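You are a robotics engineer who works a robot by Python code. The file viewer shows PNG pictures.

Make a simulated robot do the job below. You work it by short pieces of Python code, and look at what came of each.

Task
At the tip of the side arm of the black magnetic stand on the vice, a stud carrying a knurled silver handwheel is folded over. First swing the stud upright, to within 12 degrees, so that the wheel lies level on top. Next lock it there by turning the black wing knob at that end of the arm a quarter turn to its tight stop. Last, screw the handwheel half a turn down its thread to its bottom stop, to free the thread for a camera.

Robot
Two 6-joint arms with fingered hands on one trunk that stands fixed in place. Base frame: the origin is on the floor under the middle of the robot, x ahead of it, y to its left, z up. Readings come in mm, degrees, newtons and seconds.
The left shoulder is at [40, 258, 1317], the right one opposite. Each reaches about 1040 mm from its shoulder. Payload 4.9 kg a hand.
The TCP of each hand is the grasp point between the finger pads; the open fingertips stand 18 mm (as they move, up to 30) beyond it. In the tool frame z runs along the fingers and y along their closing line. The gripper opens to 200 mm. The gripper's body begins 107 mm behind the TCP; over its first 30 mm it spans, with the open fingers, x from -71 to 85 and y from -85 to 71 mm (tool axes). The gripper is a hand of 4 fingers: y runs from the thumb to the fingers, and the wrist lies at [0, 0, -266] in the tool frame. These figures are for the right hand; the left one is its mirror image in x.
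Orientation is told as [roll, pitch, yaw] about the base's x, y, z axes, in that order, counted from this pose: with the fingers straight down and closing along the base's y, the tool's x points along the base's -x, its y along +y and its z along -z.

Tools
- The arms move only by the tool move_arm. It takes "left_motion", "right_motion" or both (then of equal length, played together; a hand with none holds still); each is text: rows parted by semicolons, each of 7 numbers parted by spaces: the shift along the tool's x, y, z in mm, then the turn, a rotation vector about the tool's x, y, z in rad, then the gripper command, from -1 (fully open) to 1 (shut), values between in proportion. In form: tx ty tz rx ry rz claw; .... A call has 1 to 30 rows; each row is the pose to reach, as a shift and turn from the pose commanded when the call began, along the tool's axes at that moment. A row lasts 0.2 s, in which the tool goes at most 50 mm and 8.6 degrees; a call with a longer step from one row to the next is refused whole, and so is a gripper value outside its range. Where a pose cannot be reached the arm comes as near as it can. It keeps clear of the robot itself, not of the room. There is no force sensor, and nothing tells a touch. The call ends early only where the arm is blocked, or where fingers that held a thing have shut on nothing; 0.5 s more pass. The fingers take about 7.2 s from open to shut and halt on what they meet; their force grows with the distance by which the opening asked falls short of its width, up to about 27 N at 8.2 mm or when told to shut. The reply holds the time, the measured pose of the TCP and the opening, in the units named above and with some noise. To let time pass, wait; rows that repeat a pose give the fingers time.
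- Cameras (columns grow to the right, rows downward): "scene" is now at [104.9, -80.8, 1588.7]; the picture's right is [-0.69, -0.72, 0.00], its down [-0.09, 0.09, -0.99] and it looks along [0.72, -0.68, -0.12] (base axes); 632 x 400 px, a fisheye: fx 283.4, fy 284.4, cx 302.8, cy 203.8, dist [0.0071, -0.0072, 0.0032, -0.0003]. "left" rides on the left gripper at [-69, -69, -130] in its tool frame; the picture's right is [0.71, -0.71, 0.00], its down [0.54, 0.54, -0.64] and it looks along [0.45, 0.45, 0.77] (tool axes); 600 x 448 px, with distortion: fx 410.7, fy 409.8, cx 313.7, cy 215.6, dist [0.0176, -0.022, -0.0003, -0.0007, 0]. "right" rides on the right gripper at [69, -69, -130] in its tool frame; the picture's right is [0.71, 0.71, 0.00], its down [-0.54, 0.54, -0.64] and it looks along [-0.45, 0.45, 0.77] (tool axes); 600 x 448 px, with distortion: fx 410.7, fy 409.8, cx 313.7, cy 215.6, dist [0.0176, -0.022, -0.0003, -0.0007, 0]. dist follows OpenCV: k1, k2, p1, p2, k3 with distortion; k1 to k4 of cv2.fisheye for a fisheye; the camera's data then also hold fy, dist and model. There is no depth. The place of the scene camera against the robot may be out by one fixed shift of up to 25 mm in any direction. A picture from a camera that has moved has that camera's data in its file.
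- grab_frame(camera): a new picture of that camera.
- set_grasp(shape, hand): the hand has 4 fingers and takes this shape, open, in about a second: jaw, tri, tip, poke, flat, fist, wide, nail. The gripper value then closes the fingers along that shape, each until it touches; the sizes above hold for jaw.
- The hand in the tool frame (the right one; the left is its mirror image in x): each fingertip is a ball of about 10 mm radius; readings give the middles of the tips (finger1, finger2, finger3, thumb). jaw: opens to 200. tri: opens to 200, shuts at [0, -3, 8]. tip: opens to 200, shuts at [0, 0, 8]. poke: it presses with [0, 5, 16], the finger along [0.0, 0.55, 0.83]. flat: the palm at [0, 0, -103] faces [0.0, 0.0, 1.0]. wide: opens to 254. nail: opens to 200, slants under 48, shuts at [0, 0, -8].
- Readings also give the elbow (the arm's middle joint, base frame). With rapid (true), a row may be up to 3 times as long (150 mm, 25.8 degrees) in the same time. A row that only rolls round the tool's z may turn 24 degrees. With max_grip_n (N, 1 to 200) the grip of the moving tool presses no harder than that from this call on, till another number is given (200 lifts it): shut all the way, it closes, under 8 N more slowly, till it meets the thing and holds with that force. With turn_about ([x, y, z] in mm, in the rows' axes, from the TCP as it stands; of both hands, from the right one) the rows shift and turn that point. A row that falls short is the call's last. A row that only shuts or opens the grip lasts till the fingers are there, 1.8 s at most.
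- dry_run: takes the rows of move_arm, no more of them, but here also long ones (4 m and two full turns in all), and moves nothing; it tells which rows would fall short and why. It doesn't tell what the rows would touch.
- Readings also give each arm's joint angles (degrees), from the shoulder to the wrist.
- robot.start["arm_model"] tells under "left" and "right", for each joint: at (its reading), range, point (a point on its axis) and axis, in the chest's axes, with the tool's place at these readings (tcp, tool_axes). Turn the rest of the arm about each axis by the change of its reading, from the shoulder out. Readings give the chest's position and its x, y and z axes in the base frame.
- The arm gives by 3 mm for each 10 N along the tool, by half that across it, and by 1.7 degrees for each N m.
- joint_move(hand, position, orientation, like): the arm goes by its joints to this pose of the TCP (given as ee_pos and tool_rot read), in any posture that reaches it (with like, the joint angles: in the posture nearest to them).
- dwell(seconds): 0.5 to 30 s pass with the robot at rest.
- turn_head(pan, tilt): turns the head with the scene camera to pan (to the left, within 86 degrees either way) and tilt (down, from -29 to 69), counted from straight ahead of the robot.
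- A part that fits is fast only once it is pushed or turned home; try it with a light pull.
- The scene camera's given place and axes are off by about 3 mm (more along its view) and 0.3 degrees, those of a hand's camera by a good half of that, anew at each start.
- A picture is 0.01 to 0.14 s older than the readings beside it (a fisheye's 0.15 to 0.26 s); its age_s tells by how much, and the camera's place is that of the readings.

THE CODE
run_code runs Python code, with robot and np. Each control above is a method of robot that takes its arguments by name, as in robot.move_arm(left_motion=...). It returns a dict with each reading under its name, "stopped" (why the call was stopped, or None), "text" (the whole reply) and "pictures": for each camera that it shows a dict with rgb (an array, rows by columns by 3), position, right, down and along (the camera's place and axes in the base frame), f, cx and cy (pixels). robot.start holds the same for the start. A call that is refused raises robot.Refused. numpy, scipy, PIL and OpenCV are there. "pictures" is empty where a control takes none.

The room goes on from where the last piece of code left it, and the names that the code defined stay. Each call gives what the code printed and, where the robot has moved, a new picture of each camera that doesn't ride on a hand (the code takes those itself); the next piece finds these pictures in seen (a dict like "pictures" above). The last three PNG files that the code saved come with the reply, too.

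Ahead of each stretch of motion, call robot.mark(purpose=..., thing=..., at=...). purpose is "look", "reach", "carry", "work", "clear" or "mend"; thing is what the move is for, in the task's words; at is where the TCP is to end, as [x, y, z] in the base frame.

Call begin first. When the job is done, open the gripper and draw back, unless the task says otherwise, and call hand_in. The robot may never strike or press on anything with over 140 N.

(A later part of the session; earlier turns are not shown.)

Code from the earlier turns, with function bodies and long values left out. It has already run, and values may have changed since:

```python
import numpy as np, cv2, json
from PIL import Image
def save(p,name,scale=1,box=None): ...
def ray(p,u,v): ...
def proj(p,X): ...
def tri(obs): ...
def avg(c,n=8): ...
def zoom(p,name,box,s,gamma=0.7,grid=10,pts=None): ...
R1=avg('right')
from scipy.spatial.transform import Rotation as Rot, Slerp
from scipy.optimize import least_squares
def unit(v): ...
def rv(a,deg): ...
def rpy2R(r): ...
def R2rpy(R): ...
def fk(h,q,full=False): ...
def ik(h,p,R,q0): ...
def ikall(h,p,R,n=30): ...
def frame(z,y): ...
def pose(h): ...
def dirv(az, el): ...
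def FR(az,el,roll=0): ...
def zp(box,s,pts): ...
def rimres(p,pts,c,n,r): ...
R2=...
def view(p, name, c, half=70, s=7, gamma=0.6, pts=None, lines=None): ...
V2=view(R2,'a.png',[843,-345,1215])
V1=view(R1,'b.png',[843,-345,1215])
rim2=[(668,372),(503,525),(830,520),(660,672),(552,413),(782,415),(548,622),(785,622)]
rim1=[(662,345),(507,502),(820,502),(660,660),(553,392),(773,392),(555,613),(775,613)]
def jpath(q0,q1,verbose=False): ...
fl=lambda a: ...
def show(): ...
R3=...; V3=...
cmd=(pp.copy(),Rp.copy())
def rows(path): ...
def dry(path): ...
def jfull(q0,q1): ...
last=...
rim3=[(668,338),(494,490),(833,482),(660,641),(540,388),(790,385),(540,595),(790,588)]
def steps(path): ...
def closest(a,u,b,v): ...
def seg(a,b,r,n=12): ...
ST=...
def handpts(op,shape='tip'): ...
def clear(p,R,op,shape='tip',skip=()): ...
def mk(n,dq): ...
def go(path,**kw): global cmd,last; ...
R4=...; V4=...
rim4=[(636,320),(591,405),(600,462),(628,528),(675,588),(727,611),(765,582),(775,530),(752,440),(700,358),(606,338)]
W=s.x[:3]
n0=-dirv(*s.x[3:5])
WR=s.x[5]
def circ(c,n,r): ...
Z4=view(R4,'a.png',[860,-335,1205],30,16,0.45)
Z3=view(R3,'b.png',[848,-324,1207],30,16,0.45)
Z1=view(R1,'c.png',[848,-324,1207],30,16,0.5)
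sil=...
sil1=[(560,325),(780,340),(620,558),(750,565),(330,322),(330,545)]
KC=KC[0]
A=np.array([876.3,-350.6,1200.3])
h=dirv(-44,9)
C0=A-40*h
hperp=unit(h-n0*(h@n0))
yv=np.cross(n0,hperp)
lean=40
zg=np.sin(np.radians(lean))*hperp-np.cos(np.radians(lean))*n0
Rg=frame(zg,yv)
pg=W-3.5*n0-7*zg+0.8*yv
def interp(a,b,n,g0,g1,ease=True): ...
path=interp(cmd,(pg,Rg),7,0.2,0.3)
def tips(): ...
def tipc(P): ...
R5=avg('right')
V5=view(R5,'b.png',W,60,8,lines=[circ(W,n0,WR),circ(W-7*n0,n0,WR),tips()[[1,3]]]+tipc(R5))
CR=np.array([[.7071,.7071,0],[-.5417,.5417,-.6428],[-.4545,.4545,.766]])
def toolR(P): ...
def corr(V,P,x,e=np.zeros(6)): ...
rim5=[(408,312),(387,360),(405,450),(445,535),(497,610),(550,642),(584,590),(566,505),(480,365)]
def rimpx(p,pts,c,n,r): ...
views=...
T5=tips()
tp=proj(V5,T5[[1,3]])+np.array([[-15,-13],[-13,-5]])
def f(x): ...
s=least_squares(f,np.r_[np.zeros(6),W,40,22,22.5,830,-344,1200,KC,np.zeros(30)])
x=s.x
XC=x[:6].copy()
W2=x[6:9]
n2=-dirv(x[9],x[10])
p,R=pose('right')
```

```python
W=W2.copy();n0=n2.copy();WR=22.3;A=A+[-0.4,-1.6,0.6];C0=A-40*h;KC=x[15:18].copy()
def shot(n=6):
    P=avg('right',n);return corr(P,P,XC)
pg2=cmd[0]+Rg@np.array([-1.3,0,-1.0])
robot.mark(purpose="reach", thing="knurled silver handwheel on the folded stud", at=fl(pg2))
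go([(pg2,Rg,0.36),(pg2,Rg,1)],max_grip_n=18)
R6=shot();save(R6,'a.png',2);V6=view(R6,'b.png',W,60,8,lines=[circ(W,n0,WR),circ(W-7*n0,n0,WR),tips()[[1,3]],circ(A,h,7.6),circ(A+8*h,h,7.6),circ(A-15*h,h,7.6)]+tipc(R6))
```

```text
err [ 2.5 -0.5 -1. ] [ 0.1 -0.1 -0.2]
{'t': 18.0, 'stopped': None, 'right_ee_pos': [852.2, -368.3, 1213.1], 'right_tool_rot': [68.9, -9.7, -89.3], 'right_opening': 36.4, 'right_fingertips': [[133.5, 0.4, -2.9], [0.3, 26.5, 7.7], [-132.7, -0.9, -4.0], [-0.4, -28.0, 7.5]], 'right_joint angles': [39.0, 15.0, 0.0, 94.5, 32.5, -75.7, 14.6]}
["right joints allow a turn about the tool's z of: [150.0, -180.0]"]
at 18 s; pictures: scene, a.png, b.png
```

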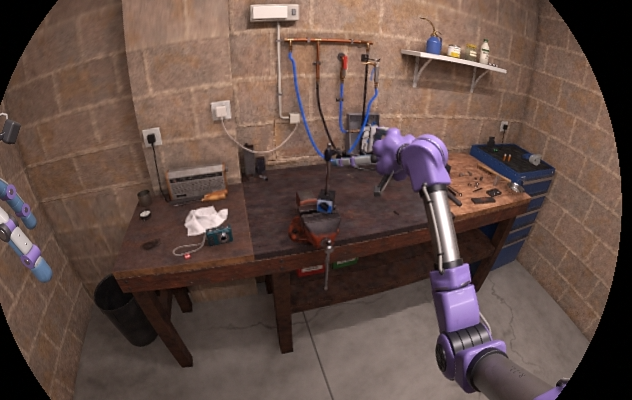

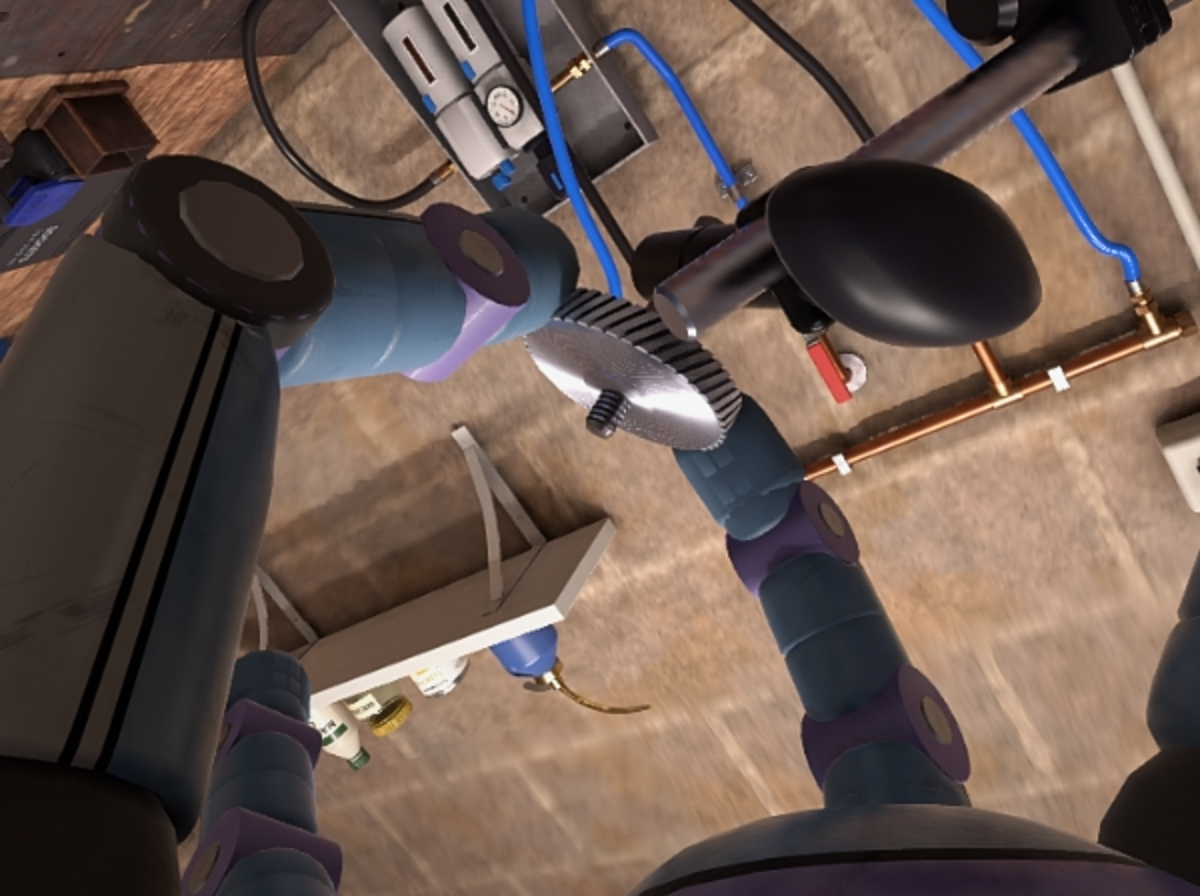

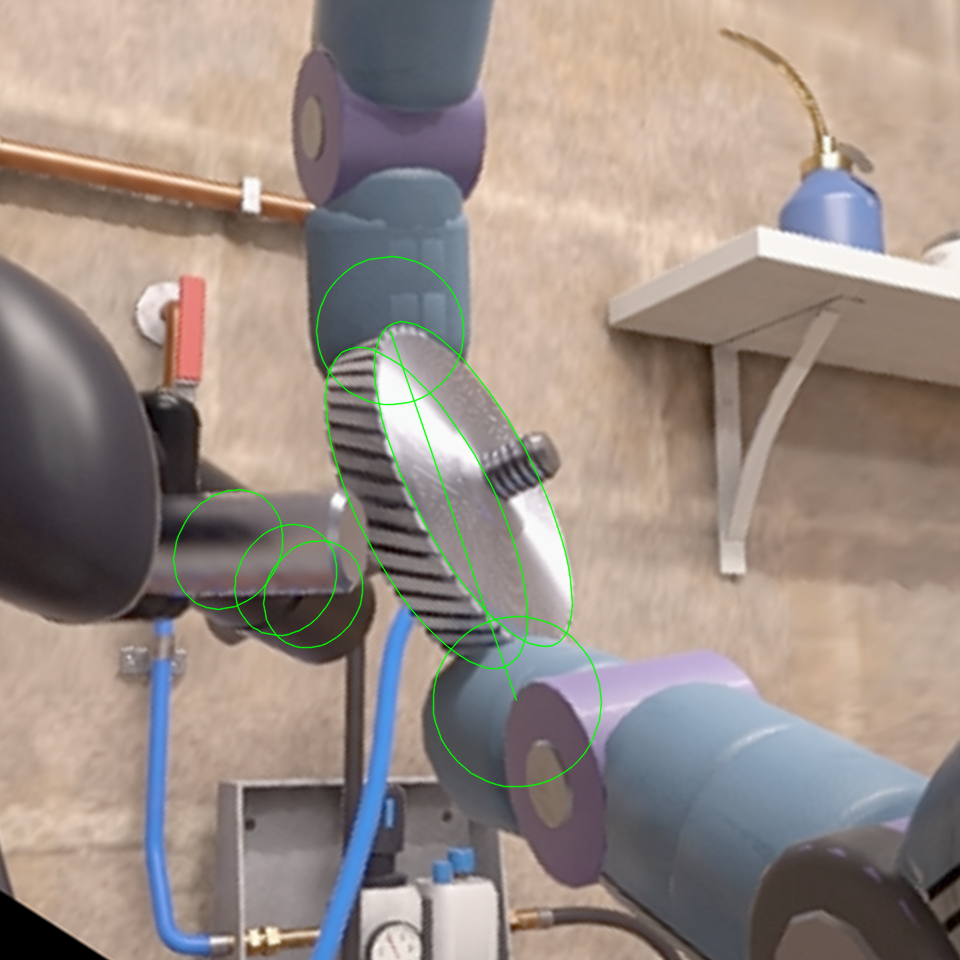

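```python
def prof(n):
    v=np.minimum(1,np.minimum(np.arange(1,n+1),np.arange(n,0,-1))/2.5);return np.cumsum(v)/v.sum()
def arc(c,ax,deg,n,g,start=None):
    p0,Rs=start or cmd
    return [(c+rv(ax,deg*s)@(p0-c),rv(ax,deg*s)@Rs,g) for s in prof(n)]
path=arc(A,h,-70,15,1);print(steps(path),rv(h,-70)@n0)
t=dry(path);print(t)
if t.startswith('every'):
    robot.mark(purpose="work", thing="swing the stud with the handwheel upright", at=fl(path[-1][0]))
    go(path)
    WU=A+rv(h,-70)@(W-A);up=np.array([0,0,1.])
    R7=shot();save(R7,'a.png',2);V7=view(R7,'b.png',WU,60,8,lines=[circ(WU,up,WR),circ(WU-7*up,up,WR),tips()[[1,3]]]+tipc(R7))
```

```text
(np.float64(2.9), np.float64(5.2)) [0.007 0.001 1.   ]
every row is in reach
right fingertips at the last pose, as now bent (base frame): [[797.0, -277.0, 1151.0], [895.0, -332.0, 1227.0], [947.0, -416.0, 1321.0], [857.0, -372.0, 1228.0]]
err [ 1.7 -2.5 -3.4] [0.4 0.3 0.2]
{'t': 21.4, 'stopped': None, 'right_ee_pos': [874.8, -350.6, 1230.3], 'right_tool_rot': [-1.7, -39.4, -43.1], 'right_opening': 36.5, 'right_fingertips': [[115.2, 0.3, 7.4], [1.0, 25.9, 7.6], [-114.7, -0.1, 6.5], [-0.2, -29.4, 8.0]], 'right_joint angles': [73.5, -2.6, 0.0, 50.4, 9.6, -115.6, -15.6]}
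["right joints allow a turn about the tool's z of: [180.0, -150.0]"]
at 21 s; pictures: scene, a.png, b.png
```

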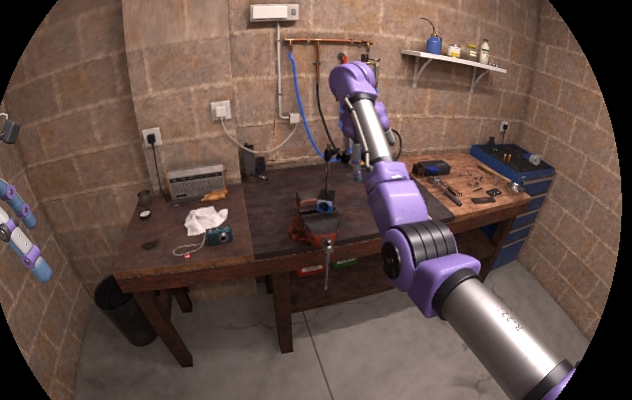

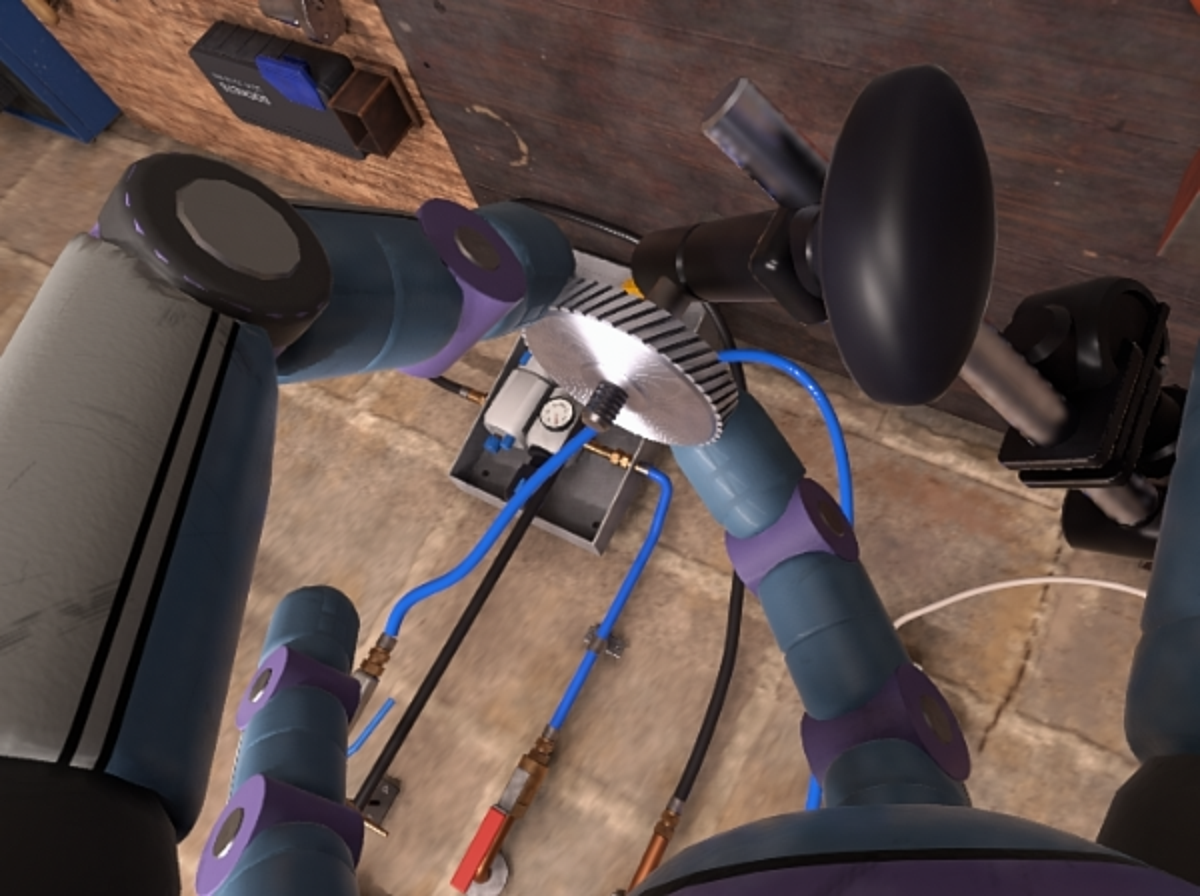

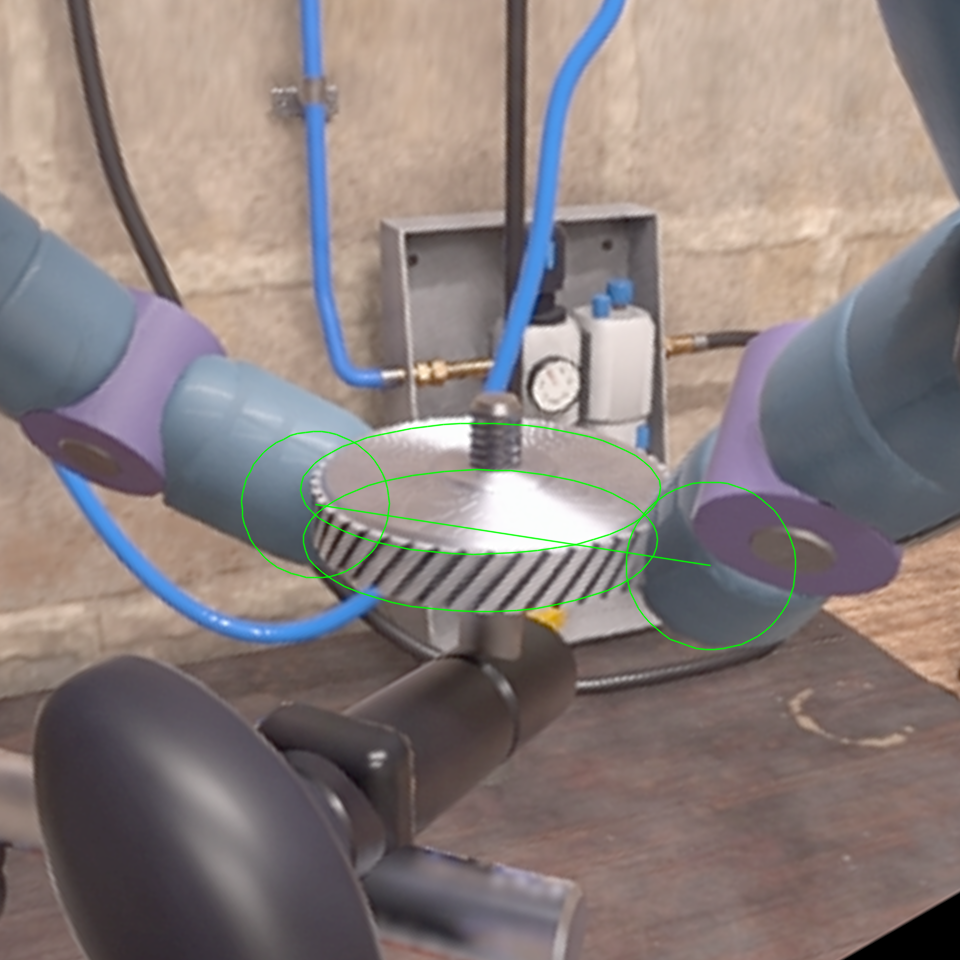

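```python
rim7=[(308,485),(345,445),(420,421),(560,424),(640,450),(670,482),(640,520),(570,545),(490,551),(400,541),(335,515)]
def fitwheel(V,rim,c0):
    s=least_squares(lambda x:np.r_[rimpx(V,rim,x[:3],unit([x[3],x[4],1]),WR)/2,(x[:3]-c0)/2.5],np.r_[c0,0,0]);n=unit([s.x[3],s.x[4],1])
    return s.x[:3],n,np.degrees(np.arccos(n[2]))
print(fitwheel(V7,rim7,WU),WU)
R3c=corr(R3,R3,XC,x[30:36]);R4c=corr(R4,R4,XC,x[36:42])
Ks=[view(P,'k%d.png'%i,KC,32,8,0.6) for i,P in enumerate([R3c,R4c,R6,R7])]
def grid(im):
    im=im.copy()
    for t in range(0,im.shape[0],64):
        cv2.line(im,(t,0),(t,6),(0,255,0),1);cv2.line(im,(0,t),(6,t),(0,255,0),1)
    return im
Image.fromarray(np.vstack([np.hstack([grid(k['rgb']) for k in Ks[:2]]),np.hstack([grid(k['rgb']) for k in Ks[2:]])])).save('a.png')
import os
for i in range(4): os.remove('k%d.png'%i)
```

```text
(array([ 875.571, -353.398, 1232.514]), array([-0.01 , -0.004,  1.   ]), np.float64(0.6116764492651985)) [ 875.943 -352.317 1231.929]
at 21 s; pictures: a.png
```

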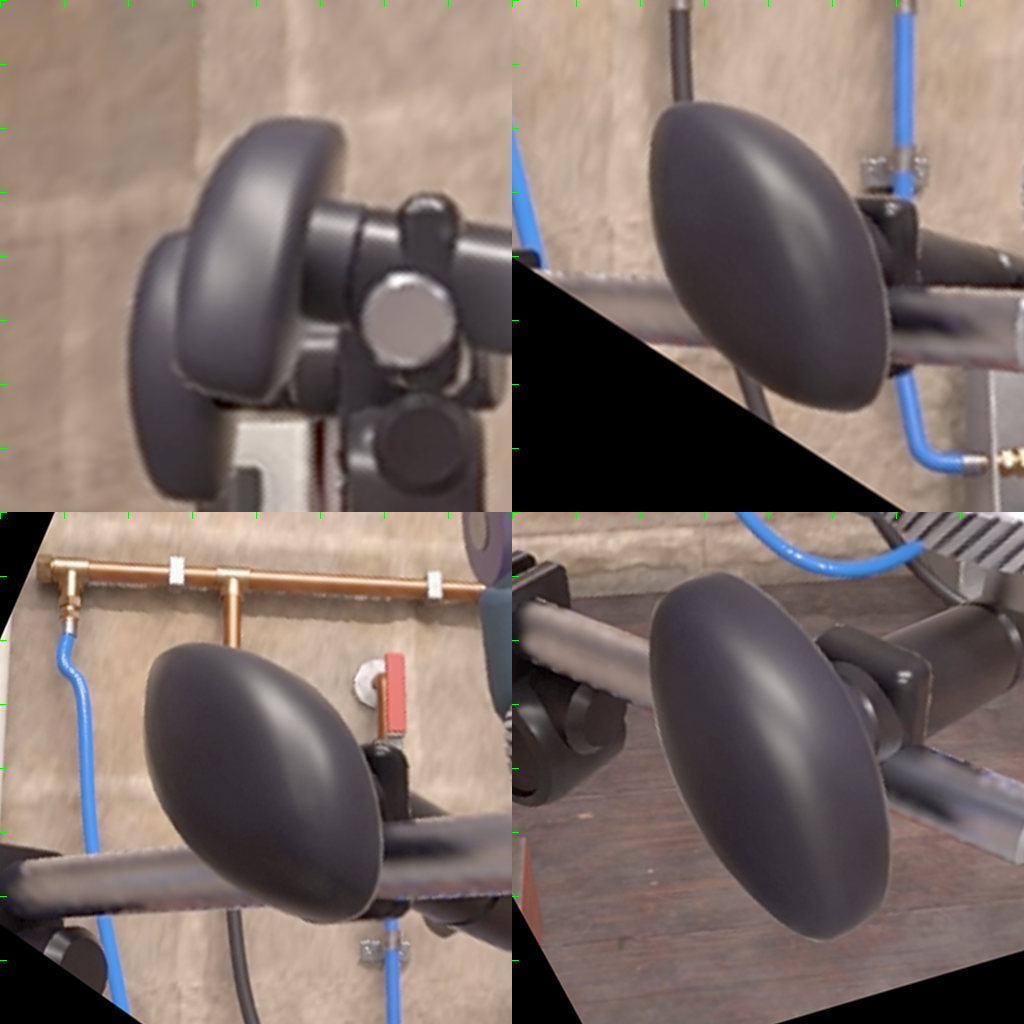

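```python
WU=np.array([875.6,-353.2,1232.4])
kp=[np.array([(290,118),(262,121),(232,145),(205,190),(186,245),(177,310),(176,365),(195,388),(240,400),(270,399),(288,375),(300,320),(325,200),(343,165),(344,135),(325,121)]),
np.array([(700,101),(670,107),(653,140),(649,190),(657,245),(680,300),(720,350),(770,388),(820,408),(855,411),(880,395),(891,340),(884,270),(860,205),(820,152),(770,120),(735,106)])-[512,0],
np.array([(200,644),(165,653),(148,685),(144,730),(155,790),(185,845),(230,885),(285,912),(335,922),(365,910),(381,870),(381,810),(365,748),(335,702),(290,668),(245,650)])-[0,512],
np.array([(722,573),(685,582),(658,607),(649,655),(656,725),(682,795),(720,862),(765,913),(800,935),(825,940),(860,925),(884,890),(890,830),(876,755),(845,685),(810,632),(760,588)])-[512,512]]
def kframe(hh,phi):
    u0=unit(np.array([0,0,1.])-hh*hh[2]);u=rv(hh,phi)@u0;return u,np.cross(hh,u)
TH,PH=np.meshgrid(np.linspace(-np.pi/2,np.pi/2,31),np.linspace(0,2*np.pi,61))
sp=lambda a,e:np.sign(a)*np.abs(a)**e
def kmodel(y):
    hh=dirv(y[3],y[4]);u,v=kframe(hh,y[5]);a,b,cf,cb,e1,e2,e3=y[6:13]
    U=a*np.cos(TH).clip(0)**e1*sp(np.cos(PH),e3);Vv=b*np.cos(TH).clip(0)**e2*sp(np.sin(PH),e3);Wv=np.where(TH>0,cf,cb)*np.sin(TH)
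    return y[:3]+U.reshape(-1,1)*u+Vv.reshape(-1,1)*v-Wv.reshape(-1,1)*hh
DD=np.array([np.cos(np.linspace(0,2*np.pi,90,endpoint=False)),np.sin(np.linspace(0,2*np.pi,90,endpoint=False))])
def silres(V,pts,X): return (np.array(pts)@DD-(proj(V,X)@DD).max(0)).max(1)
def f(y):
    X=kmodel(y);return np.concatenate([silres(V,p,X) for V,p in zip(Ks,kp)]+[[(y[9]-3)*3]])
s=least_squares(f,np.r_[KC+3*h,-44,9,-32,22,12,11,3,.5,.9,1.1],x_scale=np.r_[np.ones(10),.05,.05,.05]);KY=s.x;print(KY,np.sqrt(np.mean(s.fun**2)))
print('off barrel axis',KY[:3]-A-h*((KY[:3]-A)@h),(KY[:3]-A)@h, 'dir',unit(A-KY[:3]))
print('rod',tri([(Ks[0],408,318),(V6,352,541)]))
```

```text
[ 836.519 -314.614 1210.24   -41.485   11.594  -41.129   24.314   13.046   12.325    1.325    0.186    0.303    1.212] 2.8352595322450247
off barrel axis [-0.142 -0.307  0.7  ] -55.22857994681941 dir [ 0.713 -0.68  -0.169]
rod (array([ 829.25 , -346.214, 1200.6  ]), [0.6, 0.6])
at 21 s; pictures: none, as the robot has not moved
```

```python
h=dirv(-43.5,9.8);K=KY[:3].copy();G=K-4.3*h;PHI=-41.
u,v=kframe(h,PHI)
ST['wheel']=[np.r_[p,3.5] for p in circ(WU-3.5*up,up,19)]+seg(WU-30*up,WU+8*up,4)
ST['rod']=seg([832.5,-342,1200.6],[915,-240,1200.6],6,60)
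ST['barrel']=seg(A-54*h,A+5*h,7.7,20)+seg(A-40*h+[-4,-5,6],A-40*h+[4,5,6],4,4)
def setknob(phi):
    y=KY.copy();y[5]=phi;ST['knob']=[np.r_[p,0] for p in kmodel(y)[::7]]
setknob(PHI)
def handpts(op,shape='tip'):
    o={};r=op/2+10
    for nm,dv,rr,zz in (('f2',[0,1],r,8),('th',[0,-1],r,8),('f1',[1,0],146,-13),('f3',[-1,0],146,-13),('f1i',[1,0],110,8),('f3i',[-1,0],110,8),('f1m',[1,0],130,-1)):
        dv=np.array(dv);mid=(rr+55)/2+14*max(0,(110-rr)/100)
        o[nm]=seg(np.r_[dv*rr,zz],np.r_[dv*mid,(zz-130)/2],10,14)+seg(np.r_[dv*mid,(zz-130)/2],np.r_[dv*55,-130],15)
    o['palm']=[np.array([0,0,-165,68.])];o['cam']=[np.array([69,-69,-135,25.])]
    return o
def kpose(phi,lean):
    u,v=kframe(h,phi);z=np.cos(np.radians(lean))*h-np.sin(np.radians(lean))*u;R=frame(z,-v);return G-7*z,R
for lean in (20,25):
    q=last['right_joint angles'];pa=[]
    for phi in (-41,-20,0,20,49,60):
        p,R=kpose(phi,lean);q,e=ik('right',p,R,q);pa.append((p,R,.5))
        print(lean,phi,R[:,1].round(2),q.round(),round(e,1),clear(p,R,20,skip=('knob','barrel')),clear(p,R,45,skip=('knob','barrel','rod')))
    print(dry(pa))
```

```text
20 -41 [ 0.44  0.62 -0.65] [  55.  -16.    0.   67.  -36. -102.  -53.] 0.0 [(2.8, 'f2', 'rod'), (12.2, 'th', 'rod')] [(9.7, 'f2', 'block'), (27.1, 'th', 'wheel')]
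20 -20 [ 0.6   0.72 -0.34] [  53.  -15.    0.   73.  -27. -101.  -39.] 0.0 [(1.4, 'f2', 'rod'), (8.4, 'th', 'rod')] [(8.3, 'f2', 'block'), (31.8, 'th', 'wheel')]
20 0 [ 0.69  0.73 -0.  ] [ 50. -13.   0.  80. -20. -99. -26.] 0.0 [(2.7, 'f2', 'rod'), (5.4, 'th', 'rod')] [(13.7, 'f2', 'block'), (37.2, 'th', 'wheel')]
20 20 [0.69 0.64 0.34] [ 47. -12.   0.  87. -15. -95. -13.] 0.0 [(4.4, 'th', 'rod'), (6.3, 'f2', 'rod')] [(23.2, 'f2', 'block'), (32.8, 'f2', 'wheel')]
20 49 [0.54 0.39 0.74] [ 41. -10.   0.  94. -11. -85.   7.] 0.0 [(5.6, 'th', 'rod'), (12.5, 'f2', 'rod')] [(26.6, 'f2', 'wheel'), (28.4, 'f1i', 'knob2')]
20 60 [0.45 0.26 0.85] [ 38.  -9.   0.  96. -12. -79.  15.] 0.0 [(6.3, 'th', 'rod'), (9.4, 'f1i', 'knob2')] [(9.4, 'f1i', 'knob2'), (14.9, 'f1m', 'knob2')]
every row is in reach
right fingertips at the last pose, as now bent (base frame): [[863.0, -211.0, 1165.0], [845.0, -305.0, 1233.0], [804.0, -413.0, 1258.0], [821.0, -320.0, 1186.0]]
25 -41 [ 0.44  0.62 -0.65] [  60.  -15.    0.   61.  -31. -108.  -48.] 0.0 [(2.8, 'f2', 'rod'), (12.2, 'th', 'rod')] [(9.8, 'f2', 'block'), (27.2, 'th', 'wheel')]
25 -20 [ 0.6   0.72 -0.34] [  57.  -14.    0.   69.  -21. -108.  -35.] 0.0 [(1.5, 'f2', 'rod'), (8.4, 'th', 'rod')] [(8.3, 'f2', 'block'), (31.9, 'th', 'wheel')]
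25 0 [ 0.69  0.73 -0.  ] [  54.  -12.    0.   78.  -13. -106.  -23.] 0.0 [(2.7, 'f2', 'rod'), (5.5, 'th', 'rod')] [(13.7, 'f2', 'block'), (37.2, 'th', 'wheel')]
25 20 [0.69 0.64 0.34] [  49.  -10.    0.   86.   -6. -101.  -11.] 0.0 [(4.4, 'th', 'rod'), (6.3, 'f2', 'rod')] [(23.1, 'f2', 'block'), (32.9, 'f2', 'wheel')]
25 49 [0.54 0.39 0.74] [ 41.  -7.   0.  95.  -2. -89.   7.] 0.0 [(5.6, 'th', 'rod'), (12.4, 'f2', 'rod')] [(26.6, 'f2', 'wheel'), (30.9, 'f1i', 'knob2')]
25 60 [0.45 0.26 0.85] [ 38.  -6.   0.  98.  -2. -82.  14.] 0.0 [(6.3, 'th', 'rod'), (14.0, 'f1i', 'knob2')] [(14.0, 'f1i', 'knob2'), (21.8, 'f1m', 'knob2')]
every row is in reach
right fingertips at the last pose, as now bent (base frame): [[854.0, -207.0, 1168.0], [845.0, -305.0, 1233.0], [812.0, -416.0, 1254.0], [821.0, -320.0, 1186.0]]
at 21 s; pictures: scene
```

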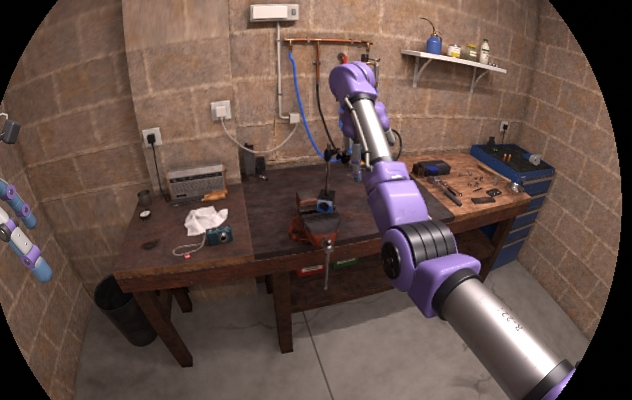

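```python
ST['block']=seg([888,-271,1180],[905,-254,1180],14)
def bez(ps,Ra,Rb,n,gs,rs=(0,1)):
    from math import comb
    sl=Slerp([0,1],Rot.from_matrix([Ra,Rb]));o=[];m=len(ps)-1
    for s in prof(n):
        s=min(s,1.);p=sum(comb(m,i)*s**i*(1-s)**(m-i)*np.array(ps[i]) for i in range(m+1))
        o.append((p,sl(float(np.clip((s-rs[0])/(rs[1]-rs[0]),0,1))).as_matrix(),float(np.interp(s,np.linspace(0,1,len(gs)),gs))))
    return o
LEAN=22;pk,Rk=kpose(PHI,LEAN)
path=bez([cmd[0],cmd[0]-35*h+[0,0,8],pk-15*h+[0,0,8],pk],cmd[1],Rk,11,[.36,.36,.4,.5],rs=(.05,1))
print(steps(path),dry(path))
for p,R,g in path: print(p.round(),round(g,2),clear(p,R,100*(1-g)))
```

```text
(np.float64(11.0), np.float64(4.9)) every row is in reach
right fingertips at the last pose, as now bent (base frame): [[745.0, -324.0, 1139.0], [845.0, -295.0, 1194.0], [922.0, -300.0, 1283.0], [821.0, -331.0, 1229.0]]
[ 870. -345. 1235.] 0.36 [(8.0, 'th', 'wheel'), (11.6, 'f2', 'wheel')]
[ 863. -339. 1237.] 0.36 [(10.4, 'th', 'wheel'), (13.3, 'f2', 'wheel')]
[ 856. -331. 1238.] 0.36 [(15.2, 'th', 'wheel'), (15.3, 'f2', 'rod')]
[ 848. -324. 1237.] 0.36 [(6.7, 'f2', 'rod'), (18.0, 'f2', 'knob')]
[ 841. -317. 1235.] 0.37 [(0.8, 'f2', 'rod'), (13.0, 'f2', 'knob')]
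[ 836. -312. 1231.] 0.39 [(-0.5, 'f2', 'rod'), (11.5, 'f2', 'knob')]
[ 831. -308. 1227.] 0.4 [(2.1, 'f2', 'rod'), (12.0, 'f2', 'knob')]
[ 829. -305. 1223.] 0.43 [(5.6, 'f2', 'rod'), (12.4, 'f2', 'knob')]
[ 828. -304. 1219.] 0.46 [(7.6, 'f2', 'rod'), (12.8, 'f2', 'knob')]
[ 829. -305. 1215.] 0.49 [(7.6, 'f2', 'rod'), (12.4, 'f2', 'knob')]
[ 830. -306. 1214.] 0.5 [(7.1, 'f2', 'rod'), (12.0, 'th', 'knob')]
at 21 s; pictures: scene
```

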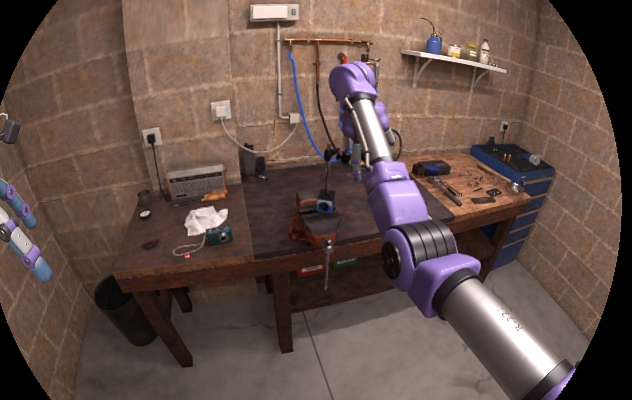

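```python
path=bez([cmd[0],cmd[0]-50*h+[0,0,8],pk-30*h+[0,0,8],pk],cmd[1],Rk,12,[.36,.36,.38,.5],rs=(.3,1))
cl=[clear(p,R,100*(1-g))[0] for p,R,g in path];print(steps(path),cl)
t=dry(path)
if t.startswith('every') and min(cl)[0]>6 and steps(path)[1]<8.5:
    robot.mark(purpose="reach", thing="black wing knob at the tip of the side arm", at=fl(pk))
    go([(cmd[0],cmd[1],.36)]+path)
    R8=shot();save(R8,'a.png',2)
    def kout(phi,w=0):
        u,v=kframe(h,phi);t=np.linspace(0,2*np.pi,61);return K-w*h+24*sp(np.cos(t),1.2)[:,None]*u+13*sp(np.sin(t),1.2)[:,None]*v
    V8=view(R8,'b.png',(K+WU)/2,60,8,lines=[circ(WU,up,WR),kout(PHI),tips()[[1,3]]]+tipc(R8))
```

```text
(np.float64(13.0), np.float64(6.0)) [(8.2, 'th', 'wheel'), (11.4, 'th', 'wheel'), (17.9, 'th', 'wheel'), (15.4, 'f2', 'rod'), (11.5, 'f2', 'rod'), (10.5, 'f2', 'rod'), (11.5, 'f2', 'rod'), (12.9, 'f2', 'rod'), (13.2, 'f2', 'rod'), (11.6, 'f2', 'rod'), (8.9, 'f2', 'rod'), (7.1, 'f2', 'rod')]
err [-0.8  0.3  1. ] [-0.1 -0.1 -0.1]
{'t': 25.2, 'stopped': None, 'right_ee_pos': [829.4, -306.0, 1215.0], 'right_tool_rot': [-56.0, -38.7, 7.9], 'right_opening': 49.8, 'right_fingertips': [[145.9, 0.4, -12.6], [0.1, 34.0, 8.0], [-144.4, 0.3, -11.9], [0.1, -34.2, 7.2]], 'right_joint angles': [56.7, -16.0, 0.0, 64.7, -33.7, -104.4, -51.5]}
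["right joints allow a turn about the tool's z of: [220.0, -120.0]"]
at 25 s; pictures: scene, a.png, b.png
```

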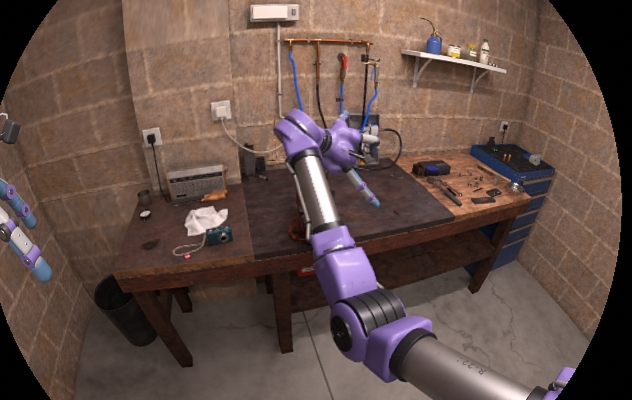

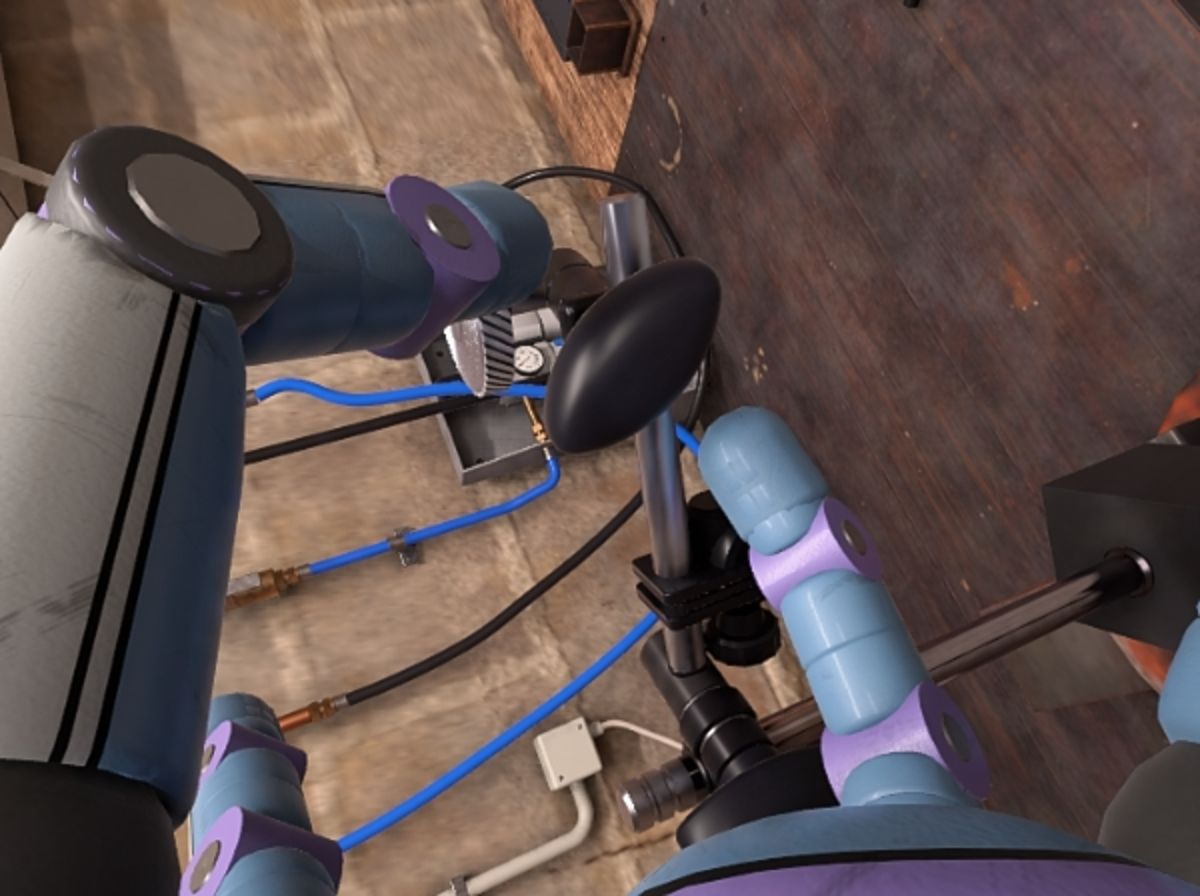

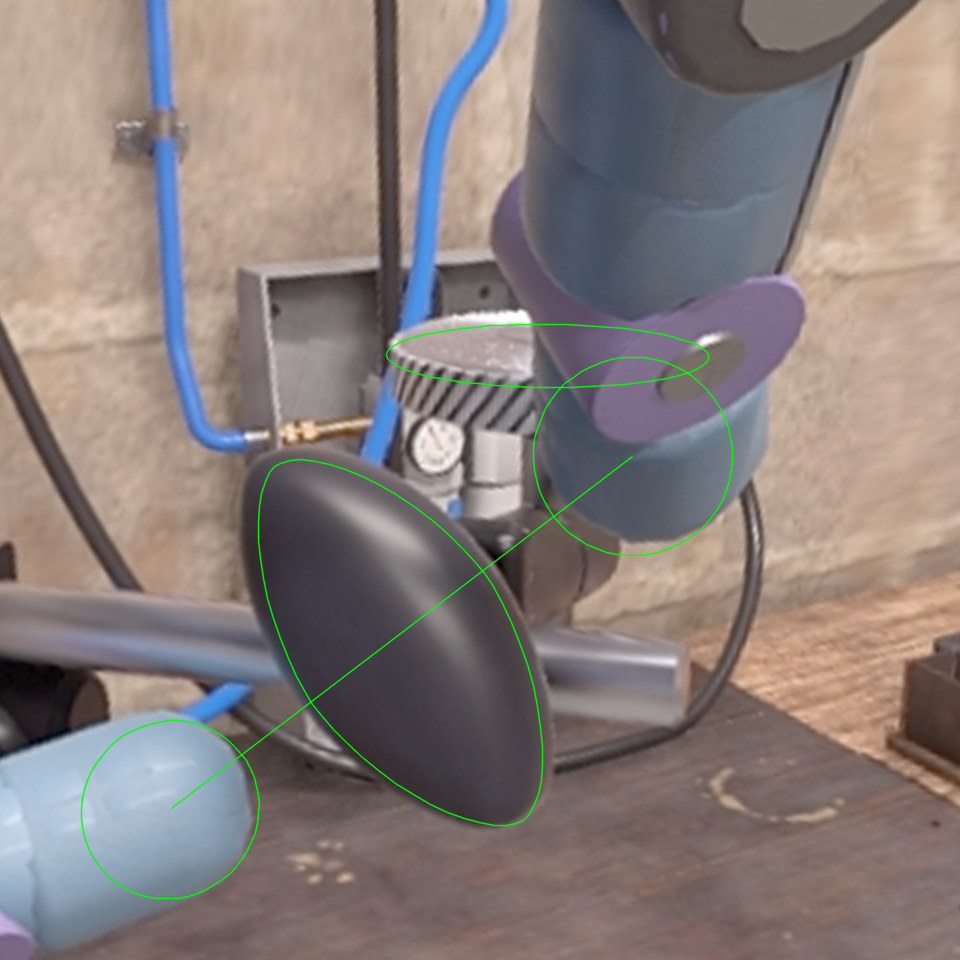

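```python
robot.mark(purpose="work", thing="turn the black wing knob a quarter turn to its tight stop", at=fl(kpose(PHI+92,LEAN)[0]))
go([(cmd[0],cmd[1],1)],max_grip_n=22)
R9=shot();V9=view(R9,'a.png',(K+WU)/2,60,8,lines=[circ(WU,up,WR),kout(PHI),tips()[[1,3]]]+tipc(R9))
if 10<last['right_opening']<30:
    go(arc(K,h,25,6,1))
    R10=shot();V10=view(R10,'b.png',(K+WU)/2,60,8,lines=[circ(WU,up,WR),kout(PHI+25),tips()[[1,3]]]+tipc(R10))
```

```text
err [-0.9  0.3  1.8] [ 0.1 -0.1  0.2]
{'t': 27.1, 'stopped': None, 'right_ee_pos': [829.3, -306.0, 1215.8], 'right_tool_rot': [-56.0, -39.0, 7.7], 'right_opening': 18.3, 'right_fingertips': [[134.9, -0.4, -4.5], [0.7, 18.6, 7.4], [-129.5, 0.3, 0.3], [0.0, -18.2, 8.4]], 'right_joint angles': [56.7, -16.0, 0.0, 64.8, -33.8, -104.4, -51.5]}
["right joints allow a turn about the tool's z of: [220.0, -120.0]"]
err [-1.8 -1.5  1.9] [ 0.6 -0.1 -0.2]
{'t': 28.8, 'stopped': None, 'right_ee_pos': [827.8, -308.6, 1216.5], 'right_tool_rot': [-28.8, -54.5, -17.0], 'right_opening': 18.3, 'right_fingertips': [[116.3, -0.3, 5.3], [1.6, 18.6, 7.7], [-117.4, 0.0, 5.3], [0.0, -18.2, 8.4]], 'right_joint angles': [54.4, -14.2, 0.0, 73.2, -23.4, -104.1, -35.3]}
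["right joints allow a turn about the tool's z of: [200.0, -130.0]"]
at 29 s; pictures: scene, a.png, b.png
```

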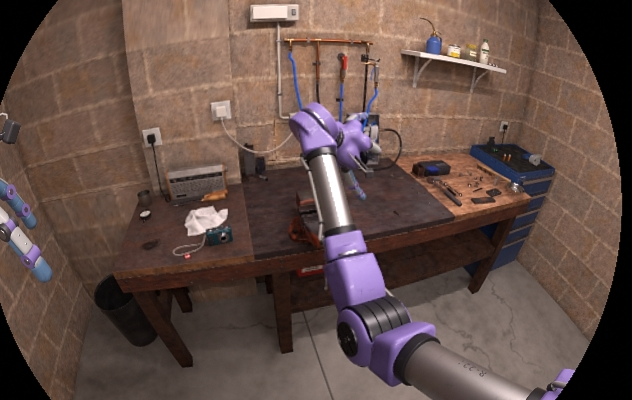

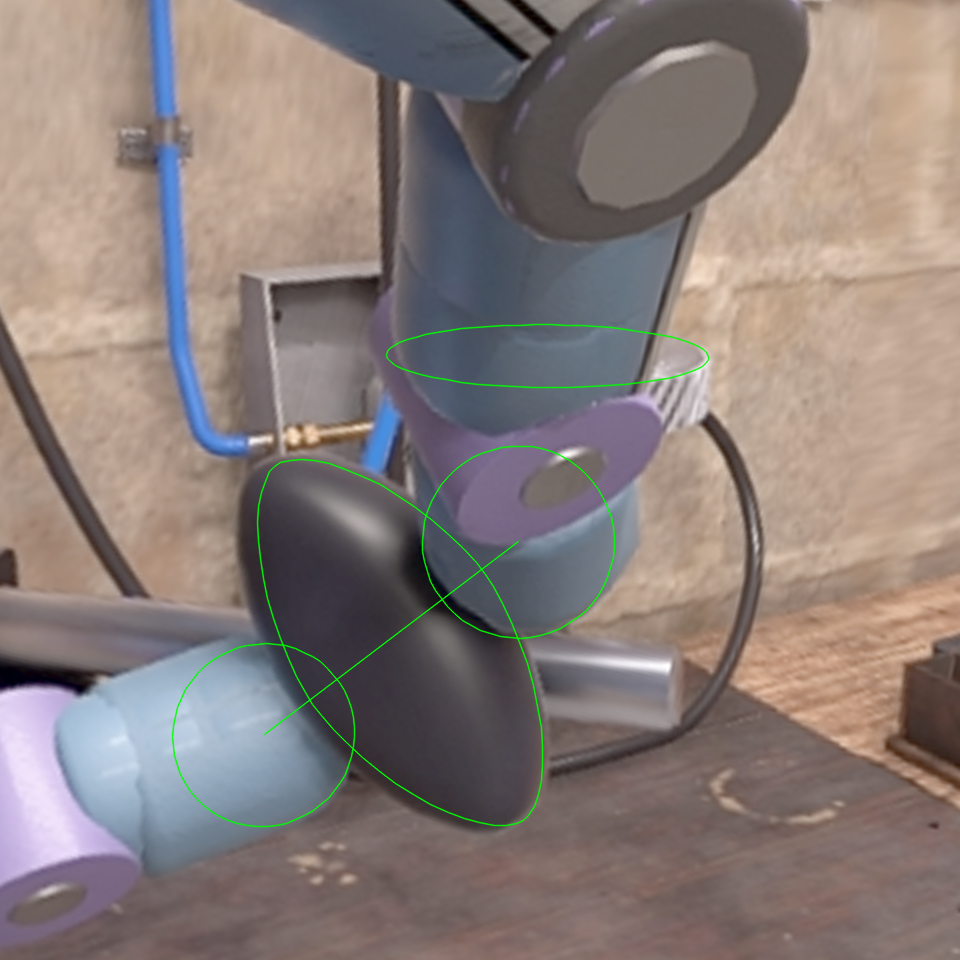

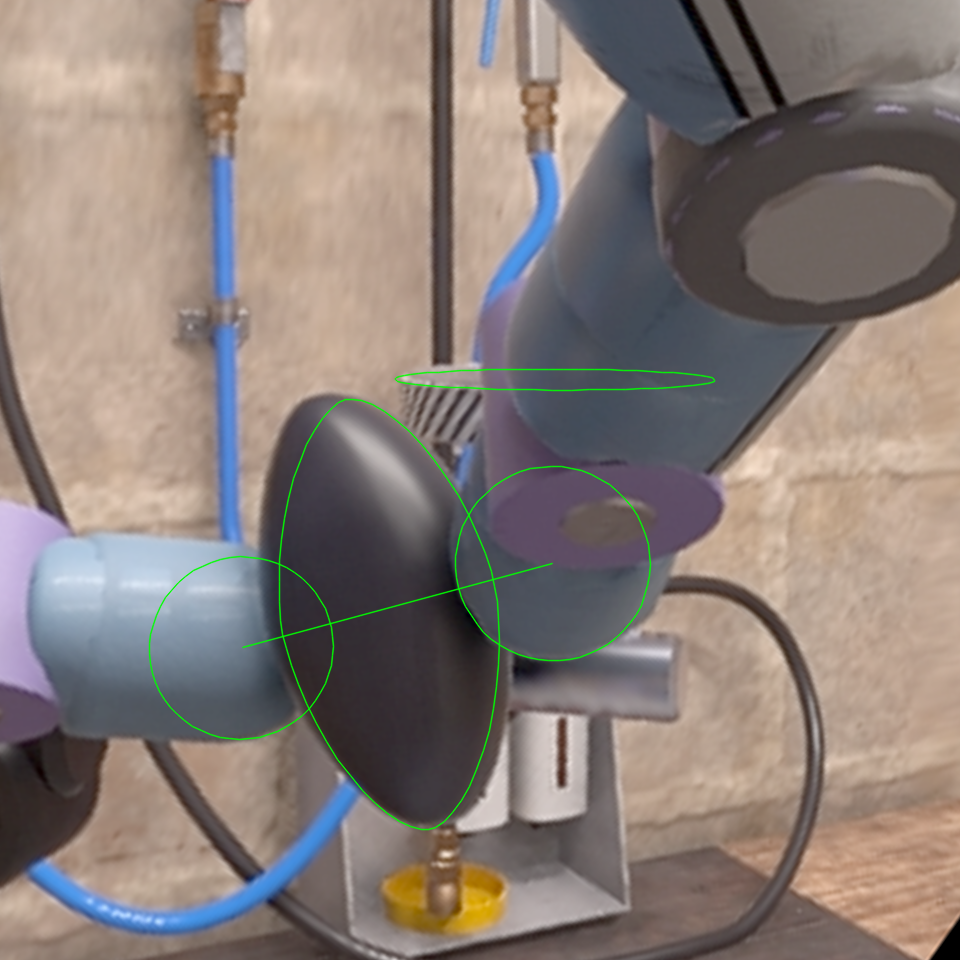

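```python
path=arc(K,h,72,15,1);t=dry(path);print(t)
if t.startswith('every'):
    robot.mark(purpose="work", thing="turn the black wing knob a quarter turn to its tight stop", at=fl(path[-1][0]))
    go(path)
    R11=shot();V11=view(R11,'b.png',(K+WU)/2,60,8,lines=[circ(WU,up,WR),kout(PHI+90),tips()[[1,3]]]+tipc(R11))
    def trio(Ps,name,box=(240,100,400,250),s=3):
        Image.fromarray(np.hstack([cv2.resize((255*(P['rgb'][box[1]:box[3],box[0]:box[2]]/255.)**.6).astype(np.uint8),None,fx=s,fy=s,interpolation=cv2.INTER_CUBIC) for P in Ps])).save(name)
    trio([R9,R10,R11],'c.png');save(R11,'a.png',2)
```

```text
every row is in reach
right fingertips at the last pose, as now bent (base frame): [[856.0, -210.0, 1160.0], [844.0, -304.0, 1225.0], [810.0, -413.0, 1264.0], [826.0, -318.0, 1196.0]]
err [-2.4 -1.7  1.3] [ 0.4 -0.5 -0.5]
{'t': 32.1, 'stopped': None, 'right_ee_pos': [825.1, -310.7, 1214.8], 'right_tool_rot': [65.7, -27.2, -103.0], 'right_opening': 18.3, 'right_fingertips': [[116.3, -0.3, 5.3], [1.3, 19.4, 8.6], [-115.3, 0.0, 7.2], [0.0, -18.2, 8.4]], 'right_joint angles': [39.1, -8.1, 0.0, 96.3, -8.1, -83.1, 11.6]}
["right joints allow a turn about the tool's z of: [160.0, -180.0]"]
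at 32 s; pictures: scene, b.png, c.png, a.png
```

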